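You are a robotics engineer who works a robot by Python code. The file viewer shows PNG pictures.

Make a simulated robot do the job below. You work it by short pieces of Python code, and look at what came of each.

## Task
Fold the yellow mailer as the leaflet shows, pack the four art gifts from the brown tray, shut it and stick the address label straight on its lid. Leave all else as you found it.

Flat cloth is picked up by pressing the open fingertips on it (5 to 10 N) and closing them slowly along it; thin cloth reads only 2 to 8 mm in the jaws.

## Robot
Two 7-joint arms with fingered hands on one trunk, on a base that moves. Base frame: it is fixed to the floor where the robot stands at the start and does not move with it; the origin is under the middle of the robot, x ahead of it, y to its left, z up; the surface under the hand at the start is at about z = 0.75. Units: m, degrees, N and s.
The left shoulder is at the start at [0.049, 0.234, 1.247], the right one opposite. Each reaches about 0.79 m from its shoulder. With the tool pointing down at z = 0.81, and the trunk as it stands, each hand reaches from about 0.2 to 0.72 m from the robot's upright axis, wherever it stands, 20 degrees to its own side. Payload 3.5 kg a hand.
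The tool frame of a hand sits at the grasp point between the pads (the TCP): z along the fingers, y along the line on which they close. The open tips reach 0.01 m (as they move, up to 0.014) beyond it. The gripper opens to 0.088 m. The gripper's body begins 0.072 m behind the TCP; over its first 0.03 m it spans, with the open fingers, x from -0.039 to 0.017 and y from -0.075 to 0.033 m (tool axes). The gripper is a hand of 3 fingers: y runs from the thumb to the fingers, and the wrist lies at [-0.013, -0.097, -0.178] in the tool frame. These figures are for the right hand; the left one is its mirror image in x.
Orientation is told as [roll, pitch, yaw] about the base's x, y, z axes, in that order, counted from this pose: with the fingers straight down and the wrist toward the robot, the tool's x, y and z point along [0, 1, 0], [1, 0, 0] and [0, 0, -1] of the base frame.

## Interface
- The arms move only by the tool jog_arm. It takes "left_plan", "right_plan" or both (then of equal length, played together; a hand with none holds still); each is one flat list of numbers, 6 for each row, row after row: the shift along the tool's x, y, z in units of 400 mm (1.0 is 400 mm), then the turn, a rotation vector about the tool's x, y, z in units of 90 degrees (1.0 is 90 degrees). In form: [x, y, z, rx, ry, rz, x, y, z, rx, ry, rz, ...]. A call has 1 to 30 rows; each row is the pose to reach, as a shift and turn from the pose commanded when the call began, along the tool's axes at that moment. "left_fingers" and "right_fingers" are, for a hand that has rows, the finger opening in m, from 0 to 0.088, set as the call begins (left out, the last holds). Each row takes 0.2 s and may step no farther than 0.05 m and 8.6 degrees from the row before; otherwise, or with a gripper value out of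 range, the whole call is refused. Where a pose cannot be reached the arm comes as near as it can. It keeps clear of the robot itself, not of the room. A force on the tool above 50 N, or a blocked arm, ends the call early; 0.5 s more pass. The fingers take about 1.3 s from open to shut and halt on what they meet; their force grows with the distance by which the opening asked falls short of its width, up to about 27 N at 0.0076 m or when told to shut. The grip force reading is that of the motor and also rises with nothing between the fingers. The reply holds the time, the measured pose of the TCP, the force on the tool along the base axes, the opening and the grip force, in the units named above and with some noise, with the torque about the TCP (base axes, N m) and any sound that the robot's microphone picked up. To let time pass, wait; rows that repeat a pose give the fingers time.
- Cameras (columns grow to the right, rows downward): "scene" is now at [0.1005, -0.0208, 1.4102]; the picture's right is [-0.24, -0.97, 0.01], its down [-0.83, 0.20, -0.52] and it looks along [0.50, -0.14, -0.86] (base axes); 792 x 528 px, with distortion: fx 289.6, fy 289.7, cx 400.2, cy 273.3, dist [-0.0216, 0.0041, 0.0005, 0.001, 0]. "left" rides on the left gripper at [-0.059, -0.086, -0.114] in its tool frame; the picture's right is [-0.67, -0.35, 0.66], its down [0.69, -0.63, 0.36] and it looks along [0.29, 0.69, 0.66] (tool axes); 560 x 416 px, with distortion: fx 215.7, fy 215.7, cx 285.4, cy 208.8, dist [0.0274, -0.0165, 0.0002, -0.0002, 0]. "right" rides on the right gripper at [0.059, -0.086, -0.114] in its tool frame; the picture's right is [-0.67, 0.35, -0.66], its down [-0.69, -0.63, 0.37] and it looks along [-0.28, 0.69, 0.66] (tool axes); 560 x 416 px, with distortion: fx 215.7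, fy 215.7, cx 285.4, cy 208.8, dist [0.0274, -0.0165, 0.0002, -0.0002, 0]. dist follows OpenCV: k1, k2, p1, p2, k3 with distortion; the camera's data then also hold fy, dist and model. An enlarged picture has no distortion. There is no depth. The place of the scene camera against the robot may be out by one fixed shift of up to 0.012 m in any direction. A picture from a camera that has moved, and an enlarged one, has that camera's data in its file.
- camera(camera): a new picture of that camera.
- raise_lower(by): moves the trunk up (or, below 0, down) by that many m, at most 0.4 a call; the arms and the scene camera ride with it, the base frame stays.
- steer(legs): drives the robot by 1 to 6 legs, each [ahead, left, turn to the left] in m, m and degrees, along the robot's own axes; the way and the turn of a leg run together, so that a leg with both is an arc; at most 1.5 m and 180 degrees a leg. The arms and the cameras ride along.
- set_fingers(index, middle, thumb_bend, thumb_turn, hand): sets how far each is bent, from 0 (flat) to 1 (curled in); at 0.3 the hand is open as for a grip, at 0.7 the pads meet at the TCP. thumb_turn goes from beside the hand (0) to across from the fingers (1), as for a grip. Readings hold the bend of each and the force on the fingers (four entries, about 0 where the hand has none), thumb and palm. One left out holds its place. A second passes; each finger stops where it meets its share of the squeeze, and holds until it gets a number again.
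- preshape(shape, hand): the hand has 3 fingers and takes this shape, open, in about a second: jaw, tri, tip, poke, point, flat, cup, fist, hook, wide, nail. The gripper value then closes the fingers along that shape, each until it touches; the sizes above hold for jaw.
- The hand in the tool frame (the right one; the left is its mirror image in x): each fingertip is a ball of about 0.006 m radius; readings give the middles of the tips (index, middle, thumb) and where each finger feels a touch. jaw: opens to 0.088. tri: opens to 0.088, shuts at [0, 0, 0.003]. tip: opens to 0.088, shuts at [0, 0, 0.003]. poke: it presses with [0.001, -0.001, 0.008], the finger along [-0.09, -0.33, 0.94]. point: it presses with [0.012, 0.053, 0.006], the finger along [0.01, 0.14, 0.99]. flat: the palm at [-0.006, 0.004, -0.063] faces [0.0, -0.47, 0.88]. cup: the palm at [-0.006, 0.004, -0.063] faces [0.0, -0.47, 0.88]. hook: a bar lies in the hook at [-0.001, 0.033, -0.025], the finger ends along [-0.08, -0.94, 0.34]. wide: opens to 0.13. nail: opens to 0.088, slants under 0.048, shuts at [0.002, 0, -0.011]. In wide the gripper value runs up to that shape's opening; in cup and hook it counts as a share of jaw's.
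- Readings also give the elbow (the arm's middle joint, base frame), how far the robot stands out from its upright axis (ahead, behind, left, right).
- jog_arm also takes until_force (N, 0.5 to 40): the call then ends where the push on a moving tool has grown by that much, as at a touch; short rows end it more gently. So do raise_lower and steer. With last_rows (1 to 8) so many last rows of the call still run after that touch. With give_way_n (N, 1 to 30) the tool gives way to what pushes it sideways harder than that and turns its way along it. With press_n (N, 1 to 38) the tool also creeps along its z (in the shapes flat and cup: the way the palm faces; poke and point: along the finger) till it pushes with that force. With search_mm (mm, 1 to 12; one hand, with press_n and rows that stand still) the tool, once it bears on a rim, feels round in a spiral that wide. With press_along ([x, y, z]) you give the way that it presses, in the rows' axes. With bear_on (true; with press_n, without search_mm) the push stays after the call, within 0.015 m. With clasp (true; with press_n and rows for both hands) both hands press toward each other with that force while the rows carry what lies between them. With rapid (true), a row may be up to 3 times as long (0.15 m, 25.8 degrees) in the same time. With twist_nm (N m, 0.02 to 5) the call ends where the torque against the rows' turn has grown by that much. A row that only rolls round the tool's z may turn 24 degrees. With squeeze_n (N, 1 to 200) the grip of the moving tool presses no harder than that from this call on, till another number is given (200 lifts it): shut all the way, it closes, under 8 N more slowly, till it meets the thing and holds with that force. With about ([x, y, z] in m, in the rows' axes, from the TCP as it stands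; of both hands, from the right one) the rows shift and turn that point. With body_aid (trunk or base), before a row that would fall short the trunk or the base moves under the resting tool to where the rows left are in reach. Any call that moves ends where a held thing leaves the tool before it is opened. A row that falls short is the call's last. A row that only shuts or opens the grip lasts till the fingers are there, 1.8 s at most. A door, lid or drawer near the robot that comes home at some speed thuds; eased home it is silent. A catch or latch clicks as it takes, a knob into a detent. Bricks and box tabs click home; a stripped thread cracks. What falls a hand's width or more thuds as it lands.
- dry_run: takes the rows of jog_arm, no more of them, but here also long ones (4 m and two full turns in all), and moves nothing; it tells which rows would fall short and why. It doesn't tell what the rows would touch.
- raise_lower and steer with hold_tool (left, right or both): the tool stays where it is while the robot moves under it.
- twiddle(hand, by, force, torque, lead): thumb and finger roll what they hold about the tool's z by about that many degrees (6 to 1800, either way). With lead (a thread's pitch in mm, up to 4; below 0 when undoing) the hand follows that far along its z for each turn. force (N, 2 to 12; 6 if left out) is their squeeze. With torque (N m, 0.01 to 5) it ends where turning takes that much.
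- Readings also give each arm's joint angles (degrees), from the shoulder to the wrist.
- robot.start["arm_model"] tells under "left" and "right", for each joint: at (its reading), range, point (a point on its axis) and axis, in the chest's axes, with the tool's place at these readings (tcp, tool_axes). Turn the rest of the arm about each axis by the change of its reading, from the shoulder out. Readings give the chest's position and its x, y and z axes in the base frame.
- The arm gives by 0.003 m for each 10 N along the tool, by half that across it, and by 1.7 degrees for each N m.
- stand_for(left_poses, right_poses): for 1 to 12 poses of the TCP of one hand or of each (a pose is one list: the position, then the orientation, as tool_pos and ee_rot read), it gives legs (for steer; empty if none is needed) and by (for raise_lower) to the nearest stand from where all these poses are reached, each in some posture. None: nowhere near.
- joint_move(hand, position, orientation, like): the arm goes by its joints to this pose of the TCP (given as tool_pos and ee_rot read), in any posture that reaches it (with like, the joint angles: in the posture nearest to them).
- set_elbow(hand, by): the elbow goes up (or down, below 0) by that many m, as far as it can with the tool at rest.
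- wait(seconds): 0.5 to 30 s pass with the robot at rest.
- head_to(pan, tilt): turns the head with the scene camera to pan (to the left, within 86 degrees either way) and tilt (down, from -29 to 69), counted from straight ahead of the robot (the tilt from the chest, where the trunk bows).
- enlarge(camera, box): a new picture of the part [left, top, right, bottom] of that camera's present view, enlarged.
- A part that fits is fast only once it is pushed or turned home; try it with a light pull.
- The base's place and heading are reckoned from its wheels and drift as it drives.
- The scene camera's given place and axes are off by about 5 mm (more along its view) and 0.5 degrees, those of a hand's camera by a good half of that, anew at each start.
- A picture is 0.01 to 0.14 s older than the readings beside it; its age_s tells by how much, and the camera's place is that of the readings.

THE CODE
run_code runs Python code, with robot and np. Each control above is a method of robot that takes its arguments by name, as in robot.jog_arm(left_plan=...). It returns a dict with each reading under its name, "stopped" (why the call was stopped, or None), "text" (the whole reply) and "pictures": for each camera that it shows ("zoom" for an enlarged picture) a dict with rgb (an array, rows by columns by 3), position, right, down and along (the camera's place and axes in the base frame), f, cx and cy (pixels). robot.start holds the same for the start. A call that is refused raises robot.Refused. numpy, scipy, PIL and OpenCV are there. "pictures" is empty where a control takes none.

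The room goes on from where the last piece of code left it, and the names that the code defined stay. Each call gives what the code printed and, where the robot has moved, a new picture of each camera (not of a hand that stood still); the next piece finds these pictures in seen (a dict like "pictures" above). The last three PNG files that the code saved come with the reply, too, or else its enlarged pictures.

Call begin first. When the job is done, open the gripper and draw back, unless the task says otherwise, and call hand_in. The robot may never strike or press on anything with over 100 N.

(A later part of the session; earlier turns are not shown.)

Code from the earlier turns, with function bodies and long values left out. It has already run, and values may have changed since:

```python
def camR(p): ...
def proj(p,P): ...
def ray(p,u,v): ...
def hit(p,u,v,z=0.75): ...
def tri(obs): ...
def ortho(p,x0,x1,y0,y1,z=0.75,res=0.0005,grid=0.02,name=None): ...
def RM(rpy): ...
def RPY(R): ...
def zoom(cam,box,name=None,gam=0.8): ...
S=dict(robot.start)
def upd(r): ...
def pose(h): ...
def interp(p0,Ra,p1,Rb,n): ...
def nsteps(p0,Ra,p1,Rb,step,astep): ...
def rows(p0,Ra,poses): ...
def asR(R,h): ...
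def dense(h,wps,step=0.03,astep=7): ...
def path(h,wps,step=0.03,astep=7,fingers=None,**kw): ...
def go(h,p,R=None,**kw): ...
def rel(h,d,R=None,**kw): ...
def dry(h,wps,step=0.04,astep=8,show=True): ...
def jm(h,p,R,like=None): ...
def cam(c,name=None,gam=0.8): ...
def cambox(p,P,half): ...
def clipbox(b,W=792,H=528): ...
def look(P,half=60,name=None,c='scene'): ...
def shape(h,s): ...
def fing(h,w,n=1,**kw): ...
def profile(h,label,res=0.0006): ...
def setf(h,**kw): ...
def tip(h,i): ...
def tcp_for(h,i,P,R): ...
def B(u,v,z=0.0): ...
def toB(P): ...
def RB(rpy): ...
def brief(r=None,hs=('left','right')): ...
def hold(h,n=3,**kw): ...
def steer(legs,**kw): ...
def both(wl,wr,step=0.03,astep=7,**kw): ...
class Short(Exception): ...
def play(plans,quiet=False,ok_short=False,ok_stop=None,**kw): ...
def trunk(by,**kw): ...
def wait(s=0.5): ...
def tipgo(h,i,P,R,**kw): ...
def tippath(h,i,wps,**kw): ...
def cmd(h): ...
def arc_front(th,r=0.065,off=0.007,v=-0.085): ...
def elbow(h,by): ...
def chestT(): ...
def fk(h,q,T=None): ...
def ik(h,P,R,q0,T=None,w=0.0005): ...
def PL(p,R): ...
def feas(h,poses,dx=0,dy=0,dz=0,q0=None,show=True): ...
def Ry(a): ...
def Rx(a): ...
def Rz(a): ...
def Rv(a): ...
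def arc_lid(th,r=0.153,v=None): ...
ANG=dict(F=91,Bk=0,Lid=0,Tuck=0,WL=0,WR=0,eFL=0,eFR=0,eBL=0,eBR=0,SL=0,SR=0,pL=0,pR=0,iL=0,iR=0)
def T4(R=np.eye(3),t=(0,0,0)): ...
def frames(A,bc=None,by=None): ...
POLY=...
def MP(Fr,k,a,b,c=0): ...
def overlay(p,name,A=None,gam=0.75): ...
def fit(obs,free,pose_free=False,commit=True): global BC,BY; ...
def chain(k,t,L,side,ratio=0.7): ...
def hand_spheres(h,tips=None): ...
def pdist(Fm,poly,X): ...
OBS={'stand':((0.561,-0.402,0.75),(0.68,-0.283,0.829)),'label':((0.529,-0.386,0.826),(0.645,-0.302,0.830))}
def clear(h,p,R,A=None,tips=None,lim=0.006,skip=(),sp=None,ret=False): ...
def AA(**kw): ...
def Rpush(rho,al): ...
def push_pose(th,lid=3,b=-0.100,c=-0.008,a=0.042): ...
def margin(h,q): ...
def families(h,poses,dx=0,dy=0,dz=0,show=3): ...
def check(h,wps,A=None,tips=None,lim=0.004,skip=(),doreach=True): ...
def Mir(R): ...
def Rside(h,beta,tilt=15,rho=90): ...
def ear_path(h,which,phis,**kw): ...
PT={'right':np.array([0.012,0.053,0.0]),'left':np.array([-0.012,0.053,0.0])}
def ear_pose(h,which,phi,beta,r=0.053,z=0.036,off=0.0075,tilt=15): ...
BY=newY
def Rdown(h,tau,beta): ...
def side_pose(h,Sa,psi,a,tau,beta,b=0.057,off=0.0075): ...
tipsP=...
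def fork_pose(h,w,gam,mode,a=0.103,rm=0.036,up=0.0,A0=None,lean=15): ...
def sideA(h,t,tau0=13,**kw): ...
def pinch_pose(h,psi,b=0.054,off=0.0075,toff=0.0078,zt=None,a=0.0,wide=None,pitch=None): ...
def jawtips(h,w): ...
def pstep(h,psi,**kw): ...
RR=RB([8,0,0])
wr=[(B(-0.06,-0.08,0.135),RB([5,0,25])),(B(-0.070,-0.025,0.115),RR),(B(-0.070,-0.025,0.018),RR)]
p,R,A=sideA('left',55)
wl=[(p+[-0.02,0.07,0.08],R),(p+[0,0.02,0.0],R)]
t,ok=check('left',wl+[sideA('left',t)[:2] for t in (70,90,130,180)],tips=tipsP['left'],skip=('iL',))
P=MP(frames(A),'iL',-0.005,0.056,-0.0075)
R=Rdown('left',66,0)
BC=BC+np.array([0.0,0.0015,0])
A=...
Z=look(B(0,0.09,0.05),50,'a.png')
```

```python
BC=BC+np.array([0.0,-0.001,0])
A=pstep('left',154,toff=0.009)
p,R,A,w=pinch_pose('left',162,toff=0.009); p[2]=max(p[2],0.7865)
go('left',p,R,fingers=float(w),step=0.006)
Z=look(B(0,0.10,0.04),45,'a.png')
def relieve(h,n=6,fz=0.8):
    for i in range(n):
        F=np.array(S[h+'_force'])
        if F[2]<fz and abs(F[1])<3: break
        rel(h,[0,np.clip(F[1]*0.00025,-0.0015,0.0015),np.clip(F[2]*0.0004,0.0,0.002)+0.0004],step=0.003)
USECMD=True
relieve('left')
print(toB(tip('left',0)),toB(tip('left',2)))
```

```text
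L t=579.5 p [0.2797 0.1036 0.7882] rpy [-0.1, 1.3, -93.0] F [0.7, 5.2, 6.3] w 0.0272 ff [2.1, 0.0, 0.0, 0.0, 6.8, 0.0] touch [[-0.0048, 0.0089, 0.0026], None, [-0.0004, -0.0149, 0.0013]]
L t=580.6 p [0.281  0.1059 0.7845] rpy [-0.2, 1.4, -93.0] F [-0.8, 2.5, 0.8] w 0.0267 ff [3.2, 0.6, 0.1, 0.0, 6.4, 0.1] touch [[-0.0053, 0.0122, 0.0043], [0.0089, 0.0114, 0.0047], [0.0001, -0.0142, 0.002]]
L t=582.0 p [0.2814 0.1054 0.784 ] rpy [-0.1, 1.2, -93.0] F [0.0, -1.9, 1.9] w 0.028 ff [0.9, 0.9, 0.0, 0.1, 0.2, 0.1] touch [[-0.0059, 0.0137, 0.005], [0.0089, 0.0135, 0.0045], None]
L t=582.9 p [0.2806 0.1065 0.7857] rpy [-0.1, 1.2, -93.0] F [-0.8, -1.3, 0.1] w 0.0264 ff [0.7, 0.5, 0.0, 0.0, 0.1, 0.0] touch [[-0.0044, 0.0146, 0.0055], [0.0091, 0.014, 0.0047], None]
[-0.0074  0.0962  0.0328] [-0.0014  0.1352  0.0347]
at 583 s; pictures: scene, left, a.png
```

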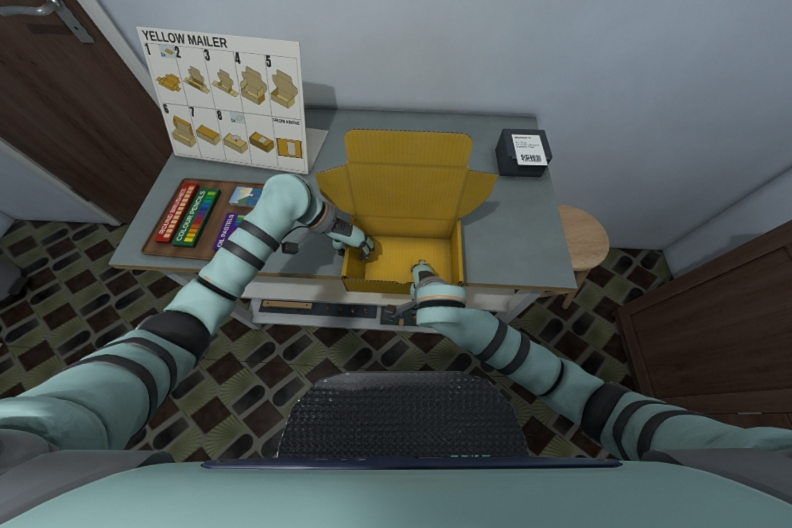

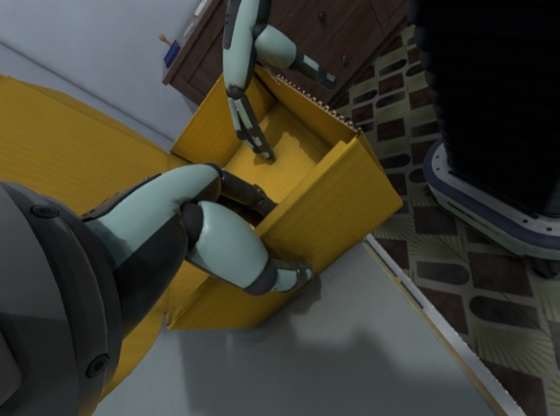

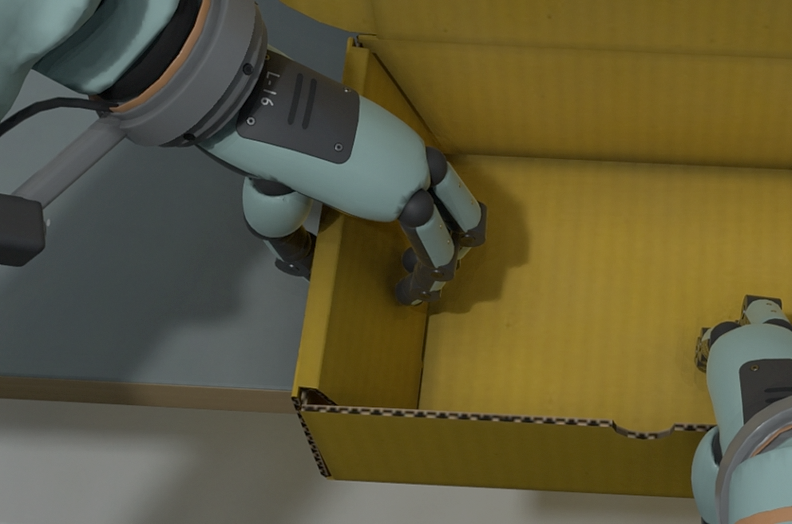

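```python
vv=Rz(BY)@np.array([0,1,0.])
r=rel('left',vv*0.003+[0,0,0.0006],step=0.002,fingers=0.018)
r=rel('left',vv*0.003+[0,0,0.0006],step=0.002,fingers=0.010)
r=wait(1.0); brief(r)
relieve('left',4)
r=wait(0.5); brief(r,['left'])
Z=look(B(0,0.10,0.04),45,'a.png')
```

```text
L t=583.9 p [0.2805 0.1078 0.7872] rpy [0.0, 1.0, -93.0] F [0.8, -0.3, 0.1] w 0.0176 ff [10.3, 5.2, 0.1, 0.0, 15.8, 0.0] touch [[-0.0058, 0.0109, 0.0049], [0.0105, 0.0107, 0.0044], [-0.0005, -0.0125, 0.0024]]
L t=584.8 p [0.2812 0.1132 0.7862] rpy [-0.1, 1.0, -92.9] F [0.7, 3.2, -0.9] w 0.0141 ff [10.5, 4.7, 0.0, 0.1, 18.7, 0.0] touch [[-0.0057, 0.0055, 0.0011], [0.0084, 0.0051, 0.002], [0.0003, -0.0081, 0.0015]]
L t=585.8 p [0.2806 0.1124 0.7871] rpy [-0.2, 1.0, -93.2] F [0.8, 3.3, -0.6] w 0.012 ff [6.4, 2.9, 0.1, 0.1, 11.8, 0.1] touch [[-0.0053, 0.0045, 0.003], [0.0089, 0.0056, 0.003], [0.0013, -0.0093, 0.0016]]
R t=585.8 p [ 0.2053 -0.0297  0.7631] rpy [7.5, -1.6, -3.4] F [-1.8, -1.8, 13.1] w 0.0856 ff [0.0, 13.4, 0.1, 0.1, 0.1, 0.1] touch [None, [-0.0128, 0.0534, 0.0094], None]
L t=586.5 p [0.2804 0.1126 0.7881] rpy [-0.1, 0.9, -93.2] F [1.0, 1.7, -0.3] w 0.0111 ff [2.6, 1.3, 0.0, 0.0, 5.0, 0.0] touch [[-0.0036, 0.005, 0.0028], [0.009, 0.0055, 0.0039], [-0.0002, -0.0086, 0.0021]]
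L t=587.0 p [0.2804 0.1129 0.7881] rpy [-0.1, 1.0, -93.0] F [1.2, 1.7, -0.4] w 0.0121 ff [3.1, 1.1, 0.0, 0.1, 5.6, 0.1] touch [[-0.0053, 0.0056, 0.0031], [0.0095, 0.0059, 0.0034], [0.0002, -0.0085, 0.0023]]
at 587 s; pictures: scene, left, a.png
```

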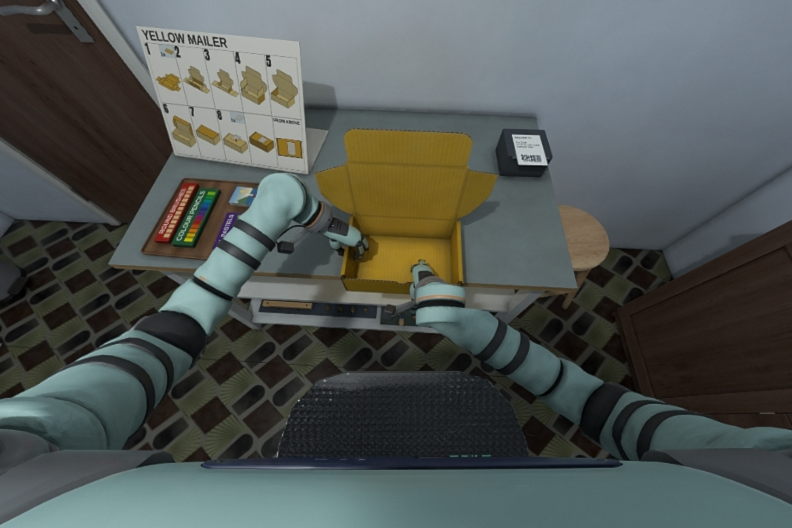

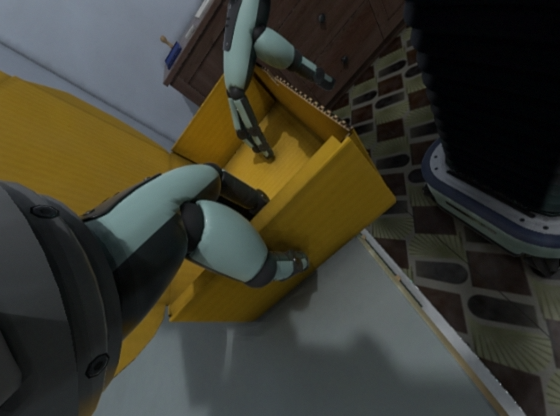

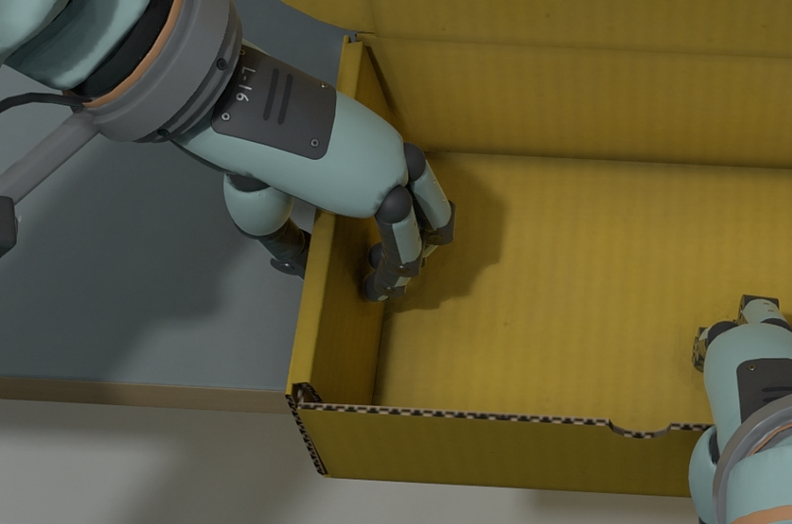

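```python
r=rel('left',vv*0.001,step=0.002,fingers=0.005)
r=wait(1.0); brief(r,['left'])
Z=look(B(0,0.10,0.04),45,'a.png')
```

```text
L t=587.7 p [0.2811 0.1138 0.7877] rpy [-0.2, 1.0, -93.2] F [1.6, 2.4, 0.6] w 0.009 ff [13.2, 5.6, 0.1, 0.1, 21.5, 0.0] touch [[-0.005, 0.0032, 0.0019], [0.0084, 0.0039, 0.002], [-0.0005, -0.0054, 0.0009]]
  >> heard: click, click
L t=588.7 p [0.2814 0.1144 0.7868] rpy [-0.1, 1.0, -93.1] F [-0.9, 2.4, 0.4] w 0.0083 ff [3.8, 2.0, 0.0, 0.1, 8.3, 0.0] touch [[-0.0053, 0.004, 0.0032], [0.0087, 0.0044, 0.0032], [-0.001, -0.0061, 0.002]]
at 589 s; pictures: scene, left, a.png
```

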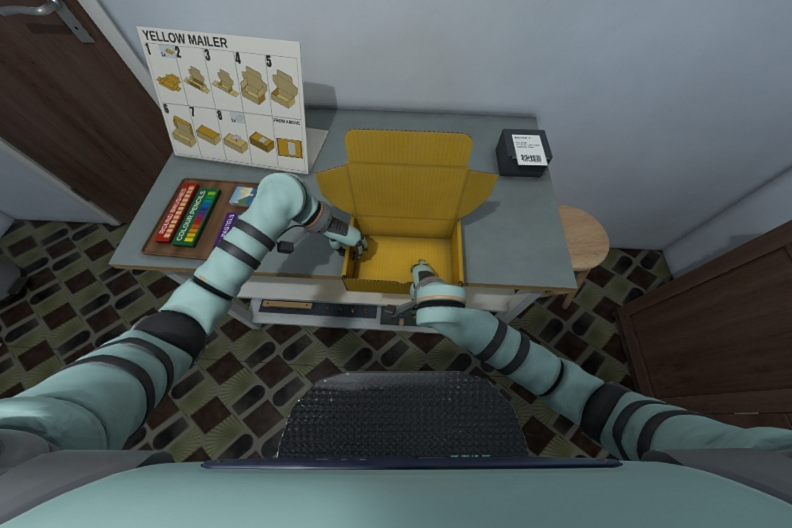

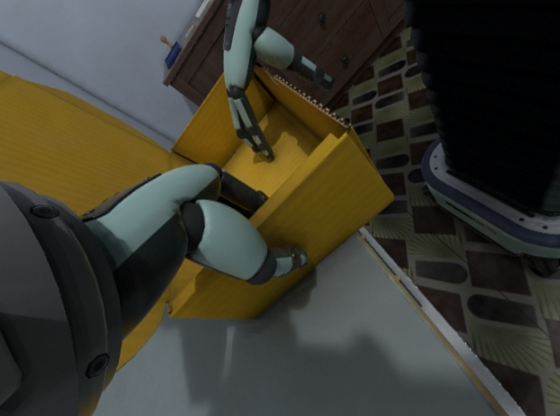

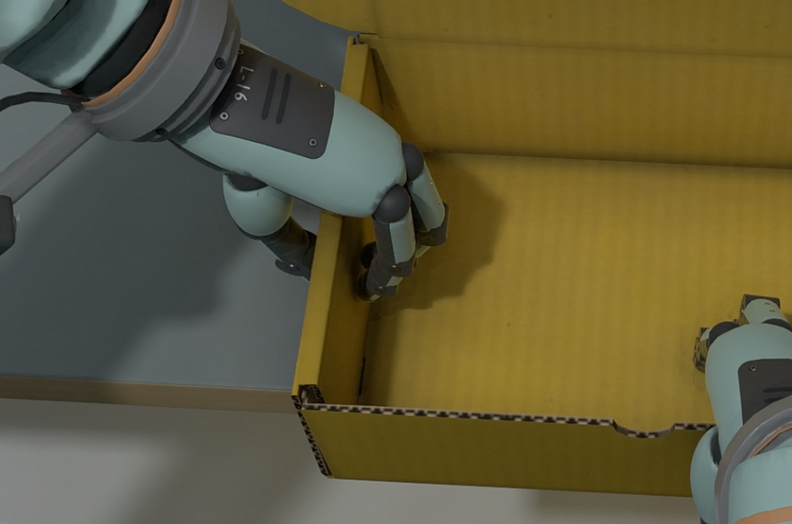

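```python
USECMD=False
ANG.update(SL=90,pL=90,iL=90)
r=fing('left',0.035,n=2)
Z=look(B(0,0.10,0.04),45,'a.png')
wr=[(B(-0.072,-0.025,0.11),RR),(B(-0.05,-0.08,0.125),RB([5,0,35])),(B(0.0,-0.120,0.12),RB([0,0,90]))]
t,ok=check('right',wr,skip=('base','table','F')); assert ok
path('right',wr,step=0.025,quiet=True)
fing('right',0.035,quiet=True)
go('right',B(0.0,-0.120,0.05),RB([0,0,90]),step=0.015)
go('left',B(0.0,0.120,0.05),RB([0,0,-90]),step=0.01)
Z=look(B(0.0,0,0.05),100,'b.png')
```

```text
>> heard: click, click
L t=590.3 p [0.2813 0.1136 0.7881] rpy [-0.1, 1.0, -93.1] F [0.1, 0.9, 0.3] w 0.0346 ff [0.0, 0.1, 0.0, 0.0, 0.0, 0.0] touch None
check right {} every row is in reach
R t=598.7 p [ 0.2679 -0.1261  0.7993] rpy [-0.1, 0.0, 87.1] F [0.6, -1.0, 0.5] w 0.0358 ff [0.1, 0.0, 0.0, 0.1, 0.1, 0.0] touch None
L t=600.0 p [0.2824 0.1111 0.7991] rpy [0.1, -0.1, -93.2] F [-0.8, -0.3, -0.7] w 0.0346 ff [0.0, 0.1, 0.1, 0.0, 0.0, 0.0] touch None
at 600 s; pictures: scene, right, left, a.png, b.png
```

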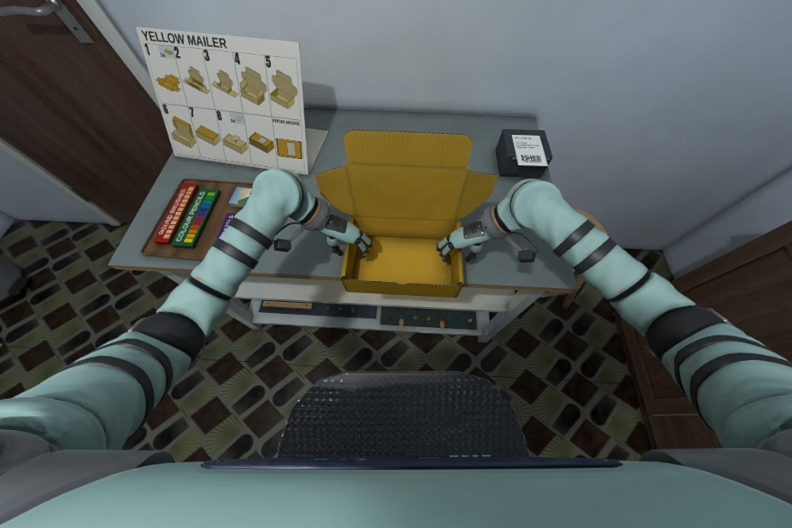

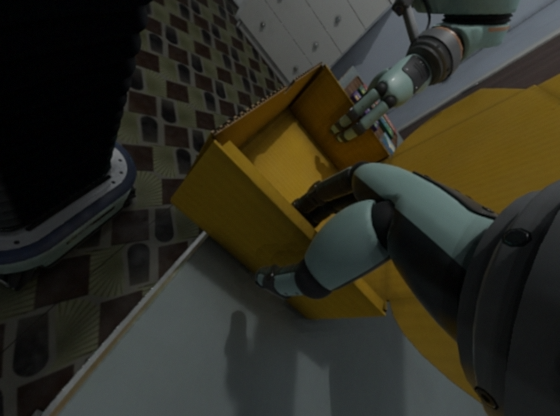

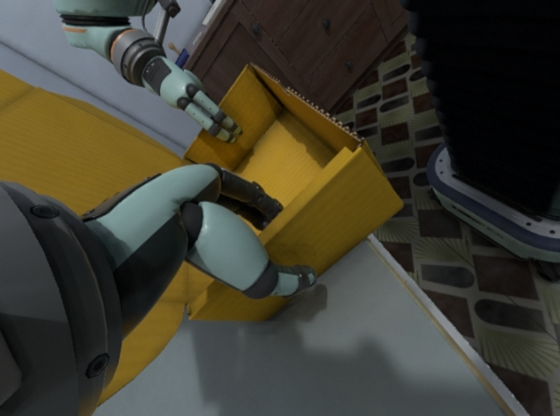

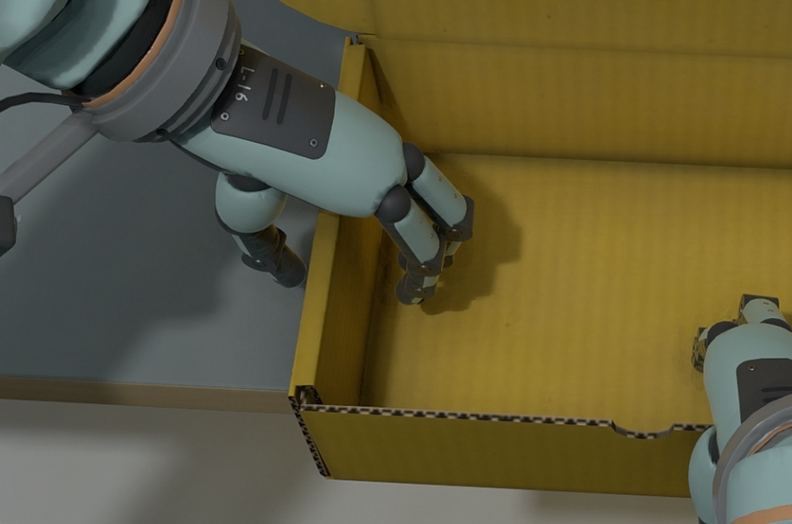

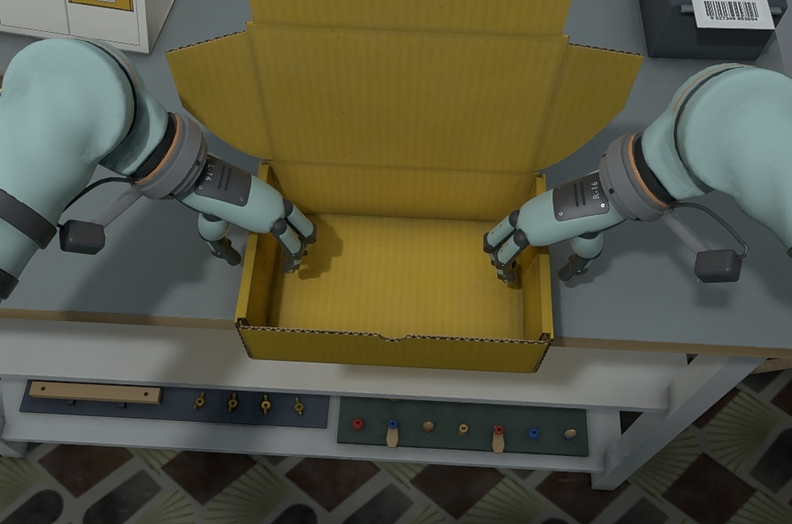

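```python
import inspect
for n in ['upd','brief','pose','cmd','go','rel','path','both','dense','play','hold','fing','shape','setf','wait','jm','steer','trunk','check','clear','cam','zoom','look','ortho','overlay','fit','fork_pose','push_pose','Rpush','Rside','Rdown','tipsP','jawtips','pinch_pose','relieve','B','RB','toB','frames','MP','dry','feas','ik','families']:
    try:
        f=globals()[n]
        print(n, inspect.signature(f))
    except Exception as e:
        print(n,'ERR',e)
print(OBS)
print(ANG)
print(POLY.keys() if hasattr(POLY,'keys') else POLY)
p=cam('scene','s.png')
```

```text
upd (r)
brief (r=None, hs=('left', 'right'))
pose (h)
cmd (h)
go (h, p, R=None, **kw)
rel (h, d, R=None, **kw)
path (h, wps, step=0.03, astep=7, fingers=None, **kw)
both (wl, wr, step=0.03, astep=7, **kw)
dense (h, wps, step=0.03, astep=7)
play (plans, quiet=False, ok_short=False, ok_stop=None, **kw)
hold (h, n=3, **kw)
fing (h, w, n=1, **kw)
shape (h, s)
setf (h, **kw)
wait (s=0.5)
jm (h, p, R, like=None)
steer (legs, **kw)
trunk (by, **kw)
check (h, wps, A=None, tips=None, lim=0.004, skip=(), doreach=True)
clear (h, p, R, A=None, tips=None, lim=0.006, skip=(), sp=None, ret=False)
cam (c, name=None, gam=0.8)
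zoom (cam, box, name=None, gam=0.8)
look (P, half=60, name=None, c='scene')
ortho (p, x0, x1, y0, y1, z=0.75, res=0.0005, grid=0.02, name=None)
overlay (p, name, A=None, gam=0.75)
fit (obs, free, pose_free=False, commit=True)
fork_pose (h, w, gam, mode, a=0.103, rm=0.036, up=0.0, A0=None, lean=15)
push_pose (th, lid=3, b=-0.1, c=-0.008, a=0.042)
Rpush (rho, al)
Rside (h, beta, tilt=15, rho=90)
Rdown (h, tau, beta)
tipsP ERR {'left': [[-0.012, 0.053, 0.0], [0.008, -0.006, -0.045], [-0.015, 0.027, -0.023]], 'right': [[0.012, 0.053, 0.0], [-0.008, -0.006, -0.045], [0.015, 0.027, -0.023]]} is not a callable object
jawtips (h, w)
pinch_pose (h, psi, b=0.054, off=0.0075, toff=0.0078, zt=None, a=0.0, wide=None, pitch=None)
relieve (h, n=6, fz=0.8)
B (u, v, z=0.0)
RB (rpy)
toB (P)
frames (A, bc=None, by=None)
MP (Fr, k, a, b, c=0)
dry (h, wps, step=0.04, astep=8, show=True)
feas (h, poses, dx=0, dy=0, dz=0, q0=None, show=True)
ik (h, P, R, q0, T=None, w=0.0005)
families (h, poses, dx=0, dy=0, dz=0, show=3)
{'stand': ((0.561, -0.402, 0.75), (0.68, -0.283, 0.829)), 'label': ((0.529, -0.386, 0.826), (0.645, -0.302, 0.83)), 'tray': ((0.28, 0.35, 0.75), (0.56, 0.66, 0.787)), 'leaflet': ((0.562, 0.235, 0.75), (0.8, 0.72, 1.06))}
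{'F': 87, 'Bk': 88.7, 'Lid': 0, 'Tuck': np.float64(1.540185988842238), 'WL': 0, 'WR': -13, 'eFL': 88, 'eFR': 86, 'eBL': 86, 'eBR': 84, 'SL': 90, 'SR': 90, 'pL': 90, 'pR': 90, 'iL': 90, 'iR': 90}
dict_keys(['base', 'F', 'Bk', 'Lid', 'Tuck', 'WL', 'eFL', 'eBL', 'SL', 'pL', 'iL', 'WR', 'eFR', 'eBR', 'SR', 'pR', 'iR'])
at 600 s; pictures: s.png
```

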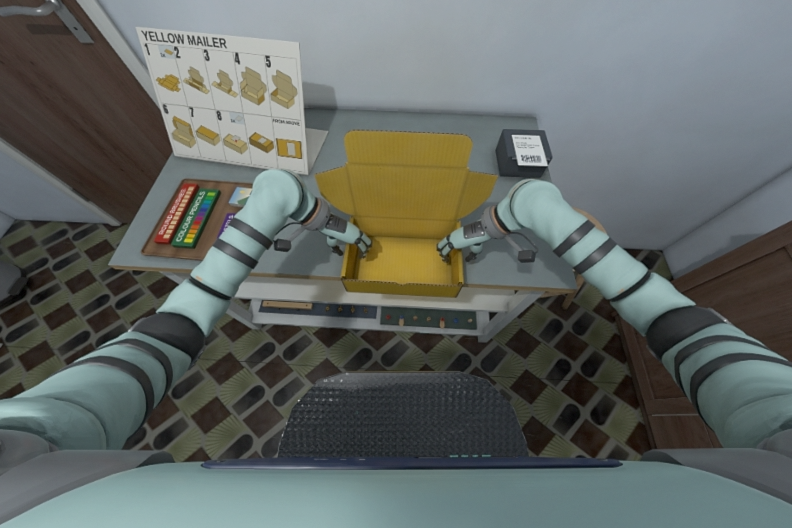

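```python
brief()
print(S.keys())
print(pose('left'),pose('right'))
print(BC,BY)
z=zoom('scene',[300,110,520,310],'z1.png')
z=zoom('scene',[130,20,320,180],'z2.png')
```

```text
L t=600.0 p [0.2824 0.1111 0.7991] rpy [0.1, -0.1, -93.2] F [-0.8, -0.3, -0.7] w 0.0346 ff [0.0, 0.1, 0.1, 0.0, 0.0, 0.0] touch 
R t=600.0 p [ 0.2679 -0.1261  0.7996] rpy [-0.1, 0.0, 87.1] F [0.4, 0.8, -1.0] w 0.0358 ff [0.0, 0.0, 0.1, 0.0, 0.1, 0.0] touch 
dict_keys(['stopped', 'text', 'time', 'left_tool_pos', 'left_ee_rot', 'left_force', 'left_torque', 'left_gripper_width', 'left_gripper_force', 'left_shape', 'left_bend', 'left_finger forces', 'left_fingertips', 'left_joint angles', 'left_elbow', 'right_tool_pos', 'right_ee_rot', 'right_force', 'right_torque', 'right_gripper_width', 'right_gripper_force', 'right_shape', 'right_bend', 'right_finger forces', 'right_fingertips', 'right_joint angles', 'right_elbow', 'trunk travel left (down, up)', 'robot x, y, heading', 'stands out', 'chest position', 'chest axes', 'head pan, tilt', 'pictures', 'arm_model', "right joints allow a turn about the tool's z of", 'left_mean force', 'right_mean force', 'right_touch', 'stopped in row 12 (right hand)', "left joints allow a turn about the tool's z of", 'stopped in row 11 (left hand)', 'left_still pressing with', 'left_touch', 'left hand out of reach, approached as far as the arm can', 'right hand out of reach, approached as far as the arm can', 'right_still pressing with', 'heard'])
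(array([0.2824, 0.1111, 0.7991]), array([[ 0.9984, -0.0558,  0.0016],
       [-0.0558, -0.9984, -0.0018],
       [ 0.0017,  0.0017, -1.    ]])) (array([ 0.2679, -0.1261,  0.7996]), array([[-0.9987,  0.0506,  0.0017],
       [ 0.0506,  0.9987, -0.0001],
       [-0.0017,  0.    , -1.    ]]))
[ 0.2763 -0.0074  0.75  ] -3.013986052490492
at 600 s; pictures: z1.png, z2.png
```

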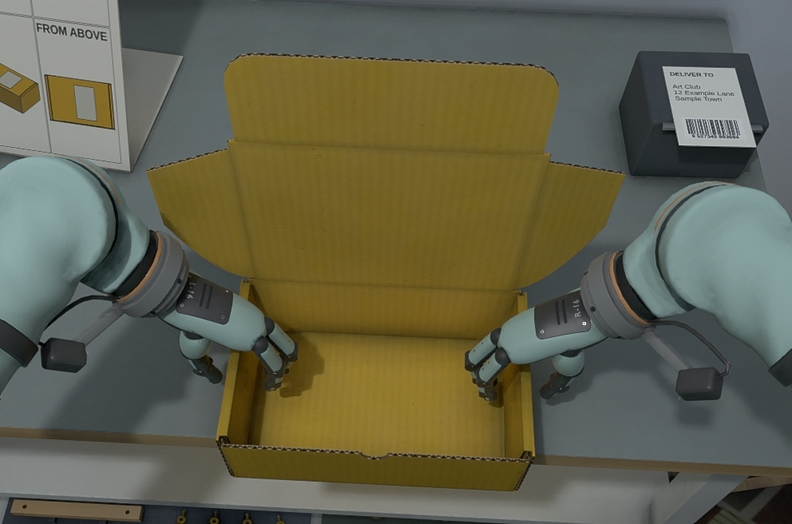

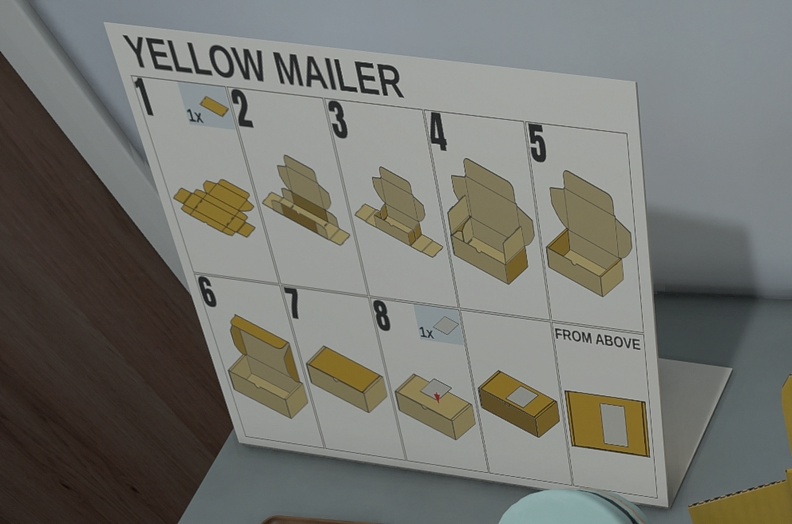

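```python
C0=B(0,0,0); 
def carry_wps(h,Cn,dy,zs=(0.012,0.012,0.0)):
    p,R=pose(h)
    Rr=Rz(dy)
    p1=p+np.array([0,0,zs[0]])
    p2=np.array([Cn[0],Cn[1],0.75])+Rr@(p-C0)+np.array([0,0,zs[1]])
    p3=p2-np.array([0,0,zs[1]-zs[2]])
    return [(p1,R),(p2,Rr@R),(p3,Rr@R)]
for h in ('left','right'):
    dry(h,carry_wps(h,(0.345,0.06),3.0))
```

```text
dry left every row is in reach
left fingertips at the last pose, as now bent (base frame): [[0.339, 0.156, 0.797], [0.354, 0.157, 0.798], [0.344, 0.204, 0.799]]
dry right every row is in reach
right fingertips at the last pose, as now bent (base frame): [[0.339, -0.036, 0.796], [0.353, -0.036, 0.796], [0.344, -0.084, 0.797]]
at 600 s; pictures: scene
```

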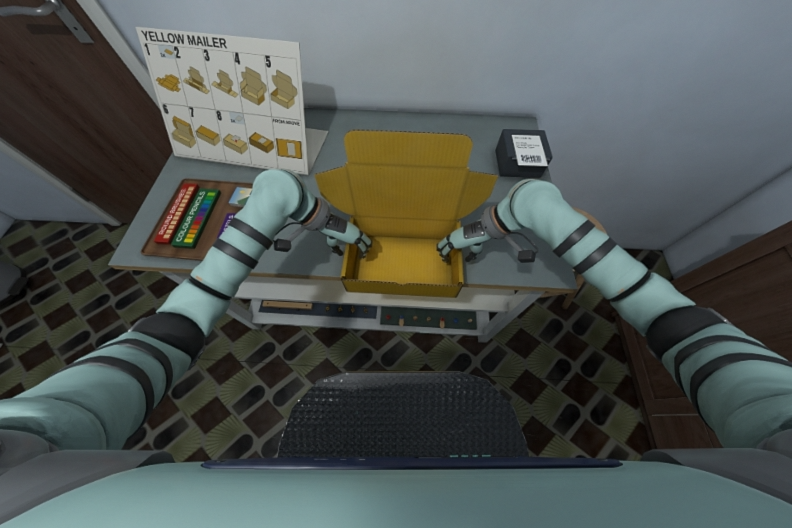

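```python
r=robot.jog_arm(left_plan=[0]*6*5,right_plan=[0]*6*5,left_fingers=0.0,right_fingers=0.0,squeeze_n=8)
upd(r); brief(); print(r['stopped'], r.get('heard'))
for h in ('left','right'): print(h,[toB(np.array(t)).round(4) for t in S[h+'_fingertips']])
z=zoom('scene',[300,170,520,310],'z1.png')
```

```text
L t=602.6 p [0.2822 0.1112 0.7996] rpy [0.1, -0.2, -93.1] F [0.2, -1.9, -1.2] w 0.0025 ff [8.1, 2.4, 0.0, 0.0, 7.7, 0.1] touch 
R t=602.6 p [ 0.2678 -0.1257  0.7996] rpy [-0.1, -0.1, 87.1] F [-0.2, 2.9, 0.0] w 0.0046 ff [5.5, 3.2, 0.1, 0.1, 6.1, 0.0] touch 
None None
left [array([-0.2817, -0.0012, -0.7461]), array([-0.2675,  0.0003, -0.7475]), array([-0.2761, -0.018 , -0.7468])]
right [array([-0.2714,  0.0009, -0.7463]), array([-0.2861, -0.0003, -0.7464]), array([-0.2757, -0.0181, -0.7483])]
at 603 s; pictures: scene, right, left, z1.png
```

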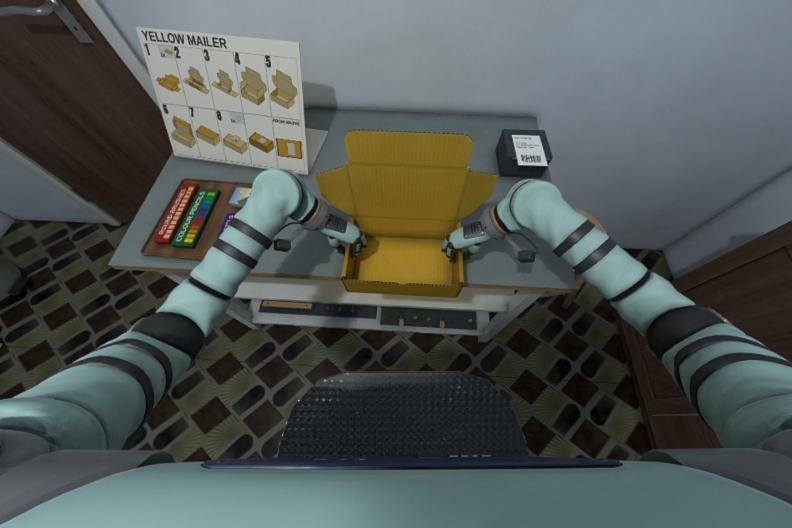

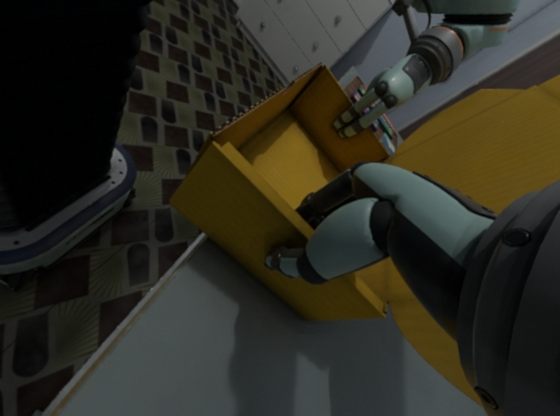

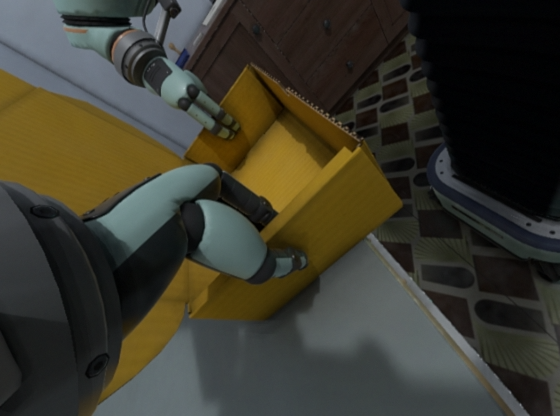

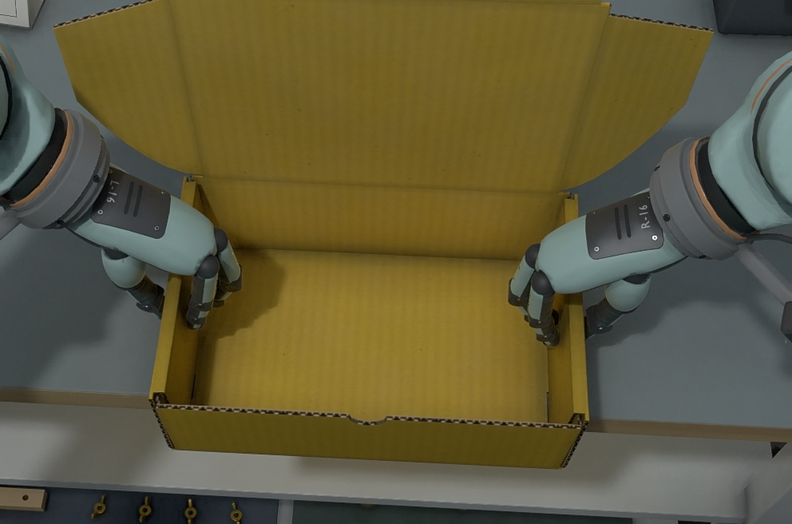

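```python
WL_=carry_wps('left',(0.345,0.06),3.0); WR_=carry_wps('right',(0.345,0.06),3.0)
both(WL_[:1],WR_[:1],step=0.006)
both(WL_[1:2],WR_[1:2],step=0.012)
brief()
z=zoom('scene',[250,100,520,310],'z1.png')
```

```text
L t=603.4 p [0.2813 0.1118 0.8127] rpy [0.1, -0.1, -93.1] F [-0.1, -2.8, 0.0] w 0.0025 ff [8.0, 2.4, 0.0, 0.0, 7.5, 0.0] touch [[-0.0052, 0.0032, 0.0042], [0.0091, 0.0031, 0.0031], [0.0002, -0.0066, 0.0038]]
R t=603.4 p [ 0.2679 -0.1273  0.8122] rpy [-0.1, 0.0, 87.1] F [0.3, 3.5, -0.2] w 0.0046 ff [5.8, 3.1, 0.0, 0.1, 5.9, 0.1] touch [[0.0051, 0.0033, 0.0046], [-0.009, 0.0031, 0.0044], [-0.0012, -0.0054, 0.0021]]
L t=605.8 p [0.3449 0.1803 0.8113] rpy [0.0, 0.0, -90.3] F [0.0, 0.0, -0.3] w 0.0025 ff [6.6, 1.9, 0.0, 0.0, 8.5, 0.0] touch [[-0.0049, 0.0023, 0.0044], [0.0087, 0.0023, 0.0032], [0.0003, -0.0073, 0.0023]]
R t=605.8 p [ 0.3434 -0.0568  0.8097] rpy [0.0, 0.0, 89.9] F [0.5, -0.8, -0.3] w 0.0052 ff [4.9, 2.1, 0.1, 0.0, 7.0, 0.0] touch [[0.0049, 0.0031, 0.0039], [-0.0094, 0.0029, 0.0027], [-0.0002, -0.0079, 0.0019]]
L t=605.8 p [0.3449 0.1803 0.8113] rpy [0.0, 0.0, -90.3] F [0.0, 0.0, -0.3] w 0.0025 ff [6.6, 1.9, 0.0, 0.0, 8.5, 0.0] touch 
R t=605.8 p [ 0.3434 -0.0568  0.8097] rpy [0.0, 0.0, 89.9] F [0.5, -0.8, -0.3] w 0.0052 ff [4.9, 2.1, 0.1, 0.0, 7.0, 0.0] touch
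at 606 s; pictures: scene, right, left, z1.png
```

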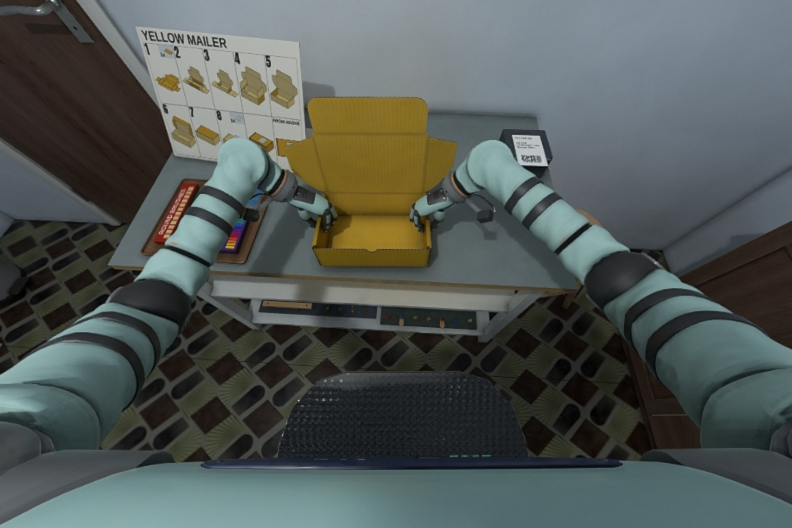

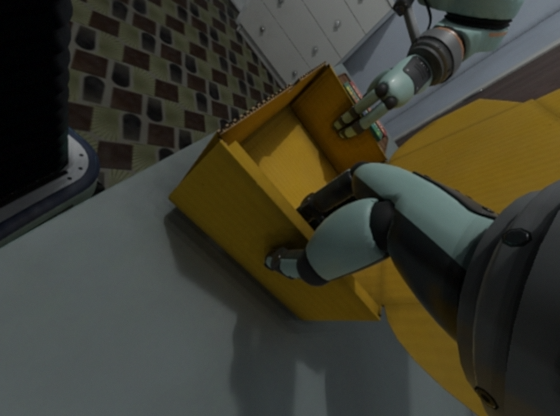

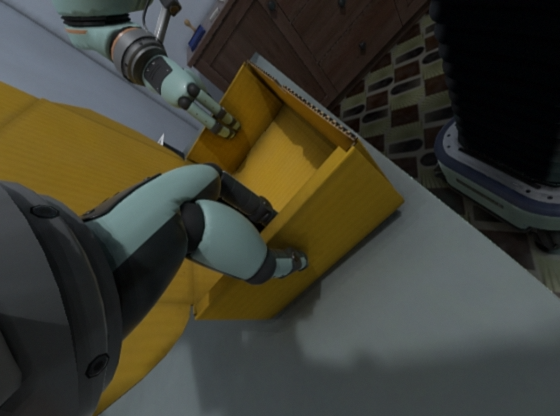

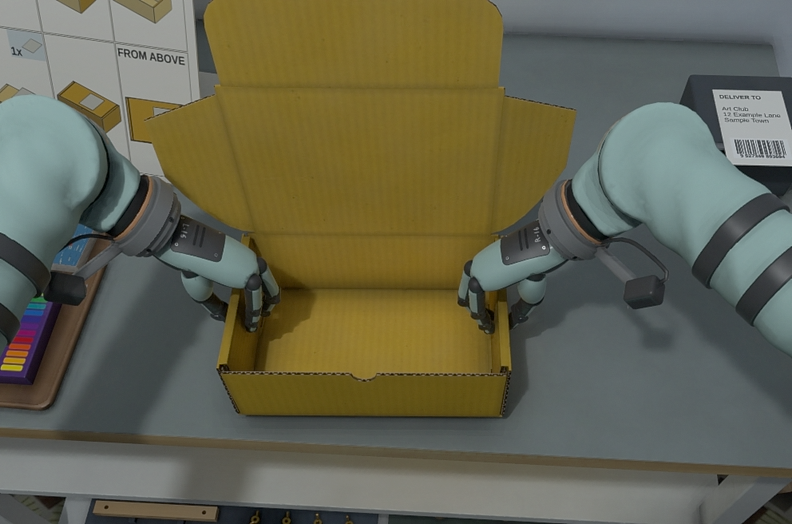

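```python
pl,Rl=pose('left'); pr,Rr=pose('right')
both([(np.array([pl[0],pl[1],0.7985]),Rl)],[(np.array([pr[0],pr[1],0.7985]),Rr)],step=0.003)
r=robot.jog_arm(left_plan=[0]*6*4,right_plan=[0]*6*4,left_fingers=0.035,right_fingers=0.035)
upd(r); brief(); print(r['stopped'], r.get('heard'))
pl,Rl=pose('left'); pr,Rr=pose('right')
both([(pl+np.array([0,0,0.06]),Rl)],[(pr+np.array([0,0,0.06]),Rr)],step=0.015)
BC[:]=[0.3442,0.0617,0.75]; BY=0.0
p=cam('scene'); overlay(p,'o.png')
```

```text
L t=607.0 p [0.345  0.1799 0.7999] rpy [0.0, 0.0, -90.2] F [-1.0, 0.1, 3.5] w 0.0024 ff [6.9, 2.6, 0.0, 0.1, 8.8, 0.1] touch [[-0.0043, 0.0024, 0.0039], [0.009, 0.0019, 0.0034], [-0.0006, -0.0079, 0.0031]]
R t=607.0 p [ 0.3441 -0.0563  0.798 ] rpy [0.0, 0.0, 89.9] F [-0.4, -0.9, -0.4] w 0.0053 ff [4.6, 2.2, 0.0, 0.0, 7.5, 0.0] touch [[0.0051, 0.0014, 0.0043], [-0.0085, 0.0017, 0.0036], [0.0004, -0.0068, 0.0019]]
L t=609.6 p [0.345  0.1802 0.7999] rpy [0.0, 0.0, -90.2] F [0.3, 0.2, -0.3] w 0.0349 ff [0.0, 0.0, 0.1, 0.1, 0.0, 0.0] touch 
R t=609.6 p [ 0.3444 -0.0559  0.7981] rpy [0.0, 0.0, 89.9] F [-0.9, 1.0, -0.3] w 0.0337 ff [0.1, 0.0, 0.1, 0.0, 0.0, 0.0] touch 
None None
L t=610.9 p [0.3449 0.1801 0.8589] rpy [0.0, 0.0, -90.0] F [-0.5, 0.5, 0.9] w 0.0349 ff [0.0, 0.0, 0.0, 0.0, 0.0, 0.0] touch None
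R t=610.9 p [ 0.3425 -0.0575  0.8581] rpy [-0.1, 0.0, 89.9] F [0.3, 0.3, 0.2] w 0.0337 ff [0.0, 0.1, 0.0, 0.1, 0.1, 0.0] touch None
at 611 s; pictures: scene, right, left, o.png
```

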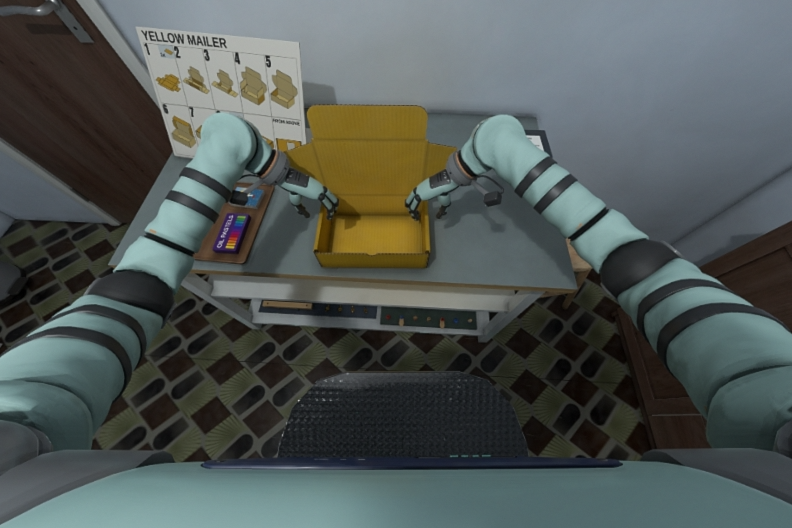

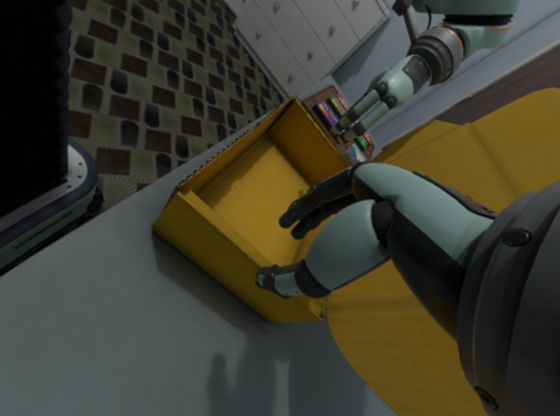

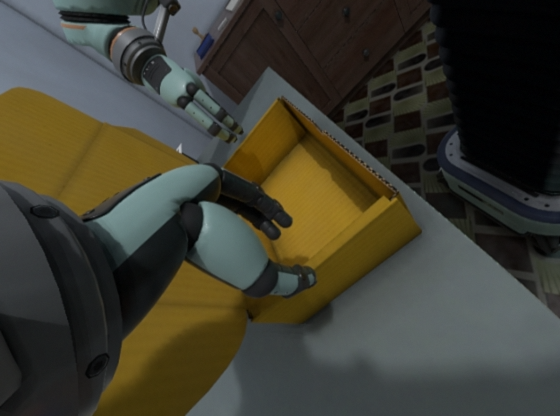

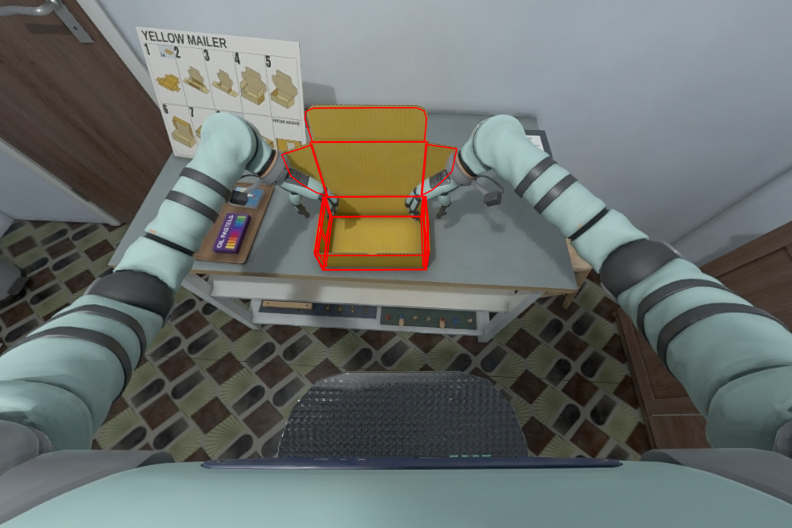

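```python
wl=[(np.array([0.32,0.22,0.92]),RM([0,0,-80])),(np.array([0.22,0.36,0.98]),RM([0,0,-30])),(np.array([0.12,0.46,0.98]),RM([0,0,10]))]
wr=[(np.array([0.32,-0.10,0.92]),RM([0,0,80])),(np.array([0.22,-0.28,0.98]),RM([0,0,30])),(np.array([0.15,-0.40,0.98]),RM([0,0,-5]))]
print(check('left',wl)); print(check('right',wr))
```

```text
check left {} every row is in reach
({}, True)
check right {} every row is in reach
({}, True)
at 611 s; pictures: scene
```

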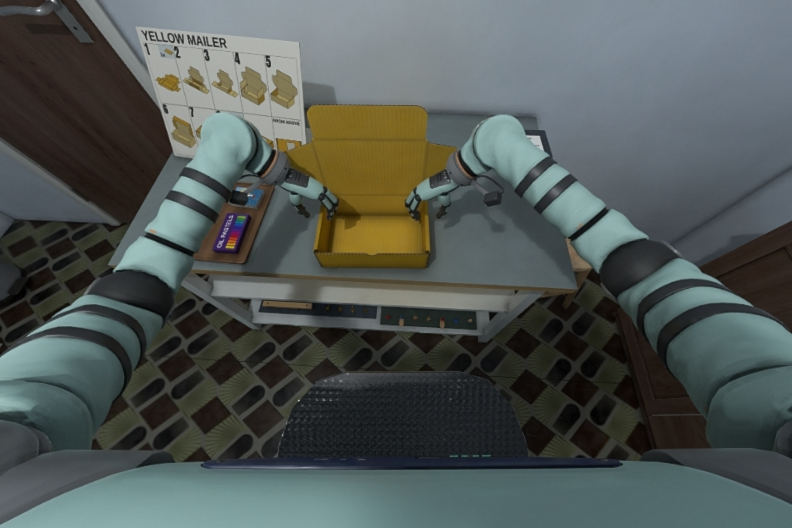

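```python
both(wl,wr)
TA=cam('scene','s.png')
TAz=zoom('scene',[130,160,295,270],'z1.png')
```

```text
L t=615.5 p [0.1212 0.4613 0.9785] rpy [-0.2, -0.1, 9.6] F [0.0, -0.2, 0.2] w 0.0349 ff [0.1, 0.0, 0.0, 0.1, 0.1, 0.1] touch None
R t=615.5 p [ 0.1529 -0.4011  0.9791] rpy [-0.1, 0.0, -5.1] F [-0.8, 0.5, -0.3] w 0.0337 ff [0.1, 0.0, 0.0, 0.0, 0.1, 0.0] touch None
at 616 s; pictures: scene, right, left, s.png, z1.png
```

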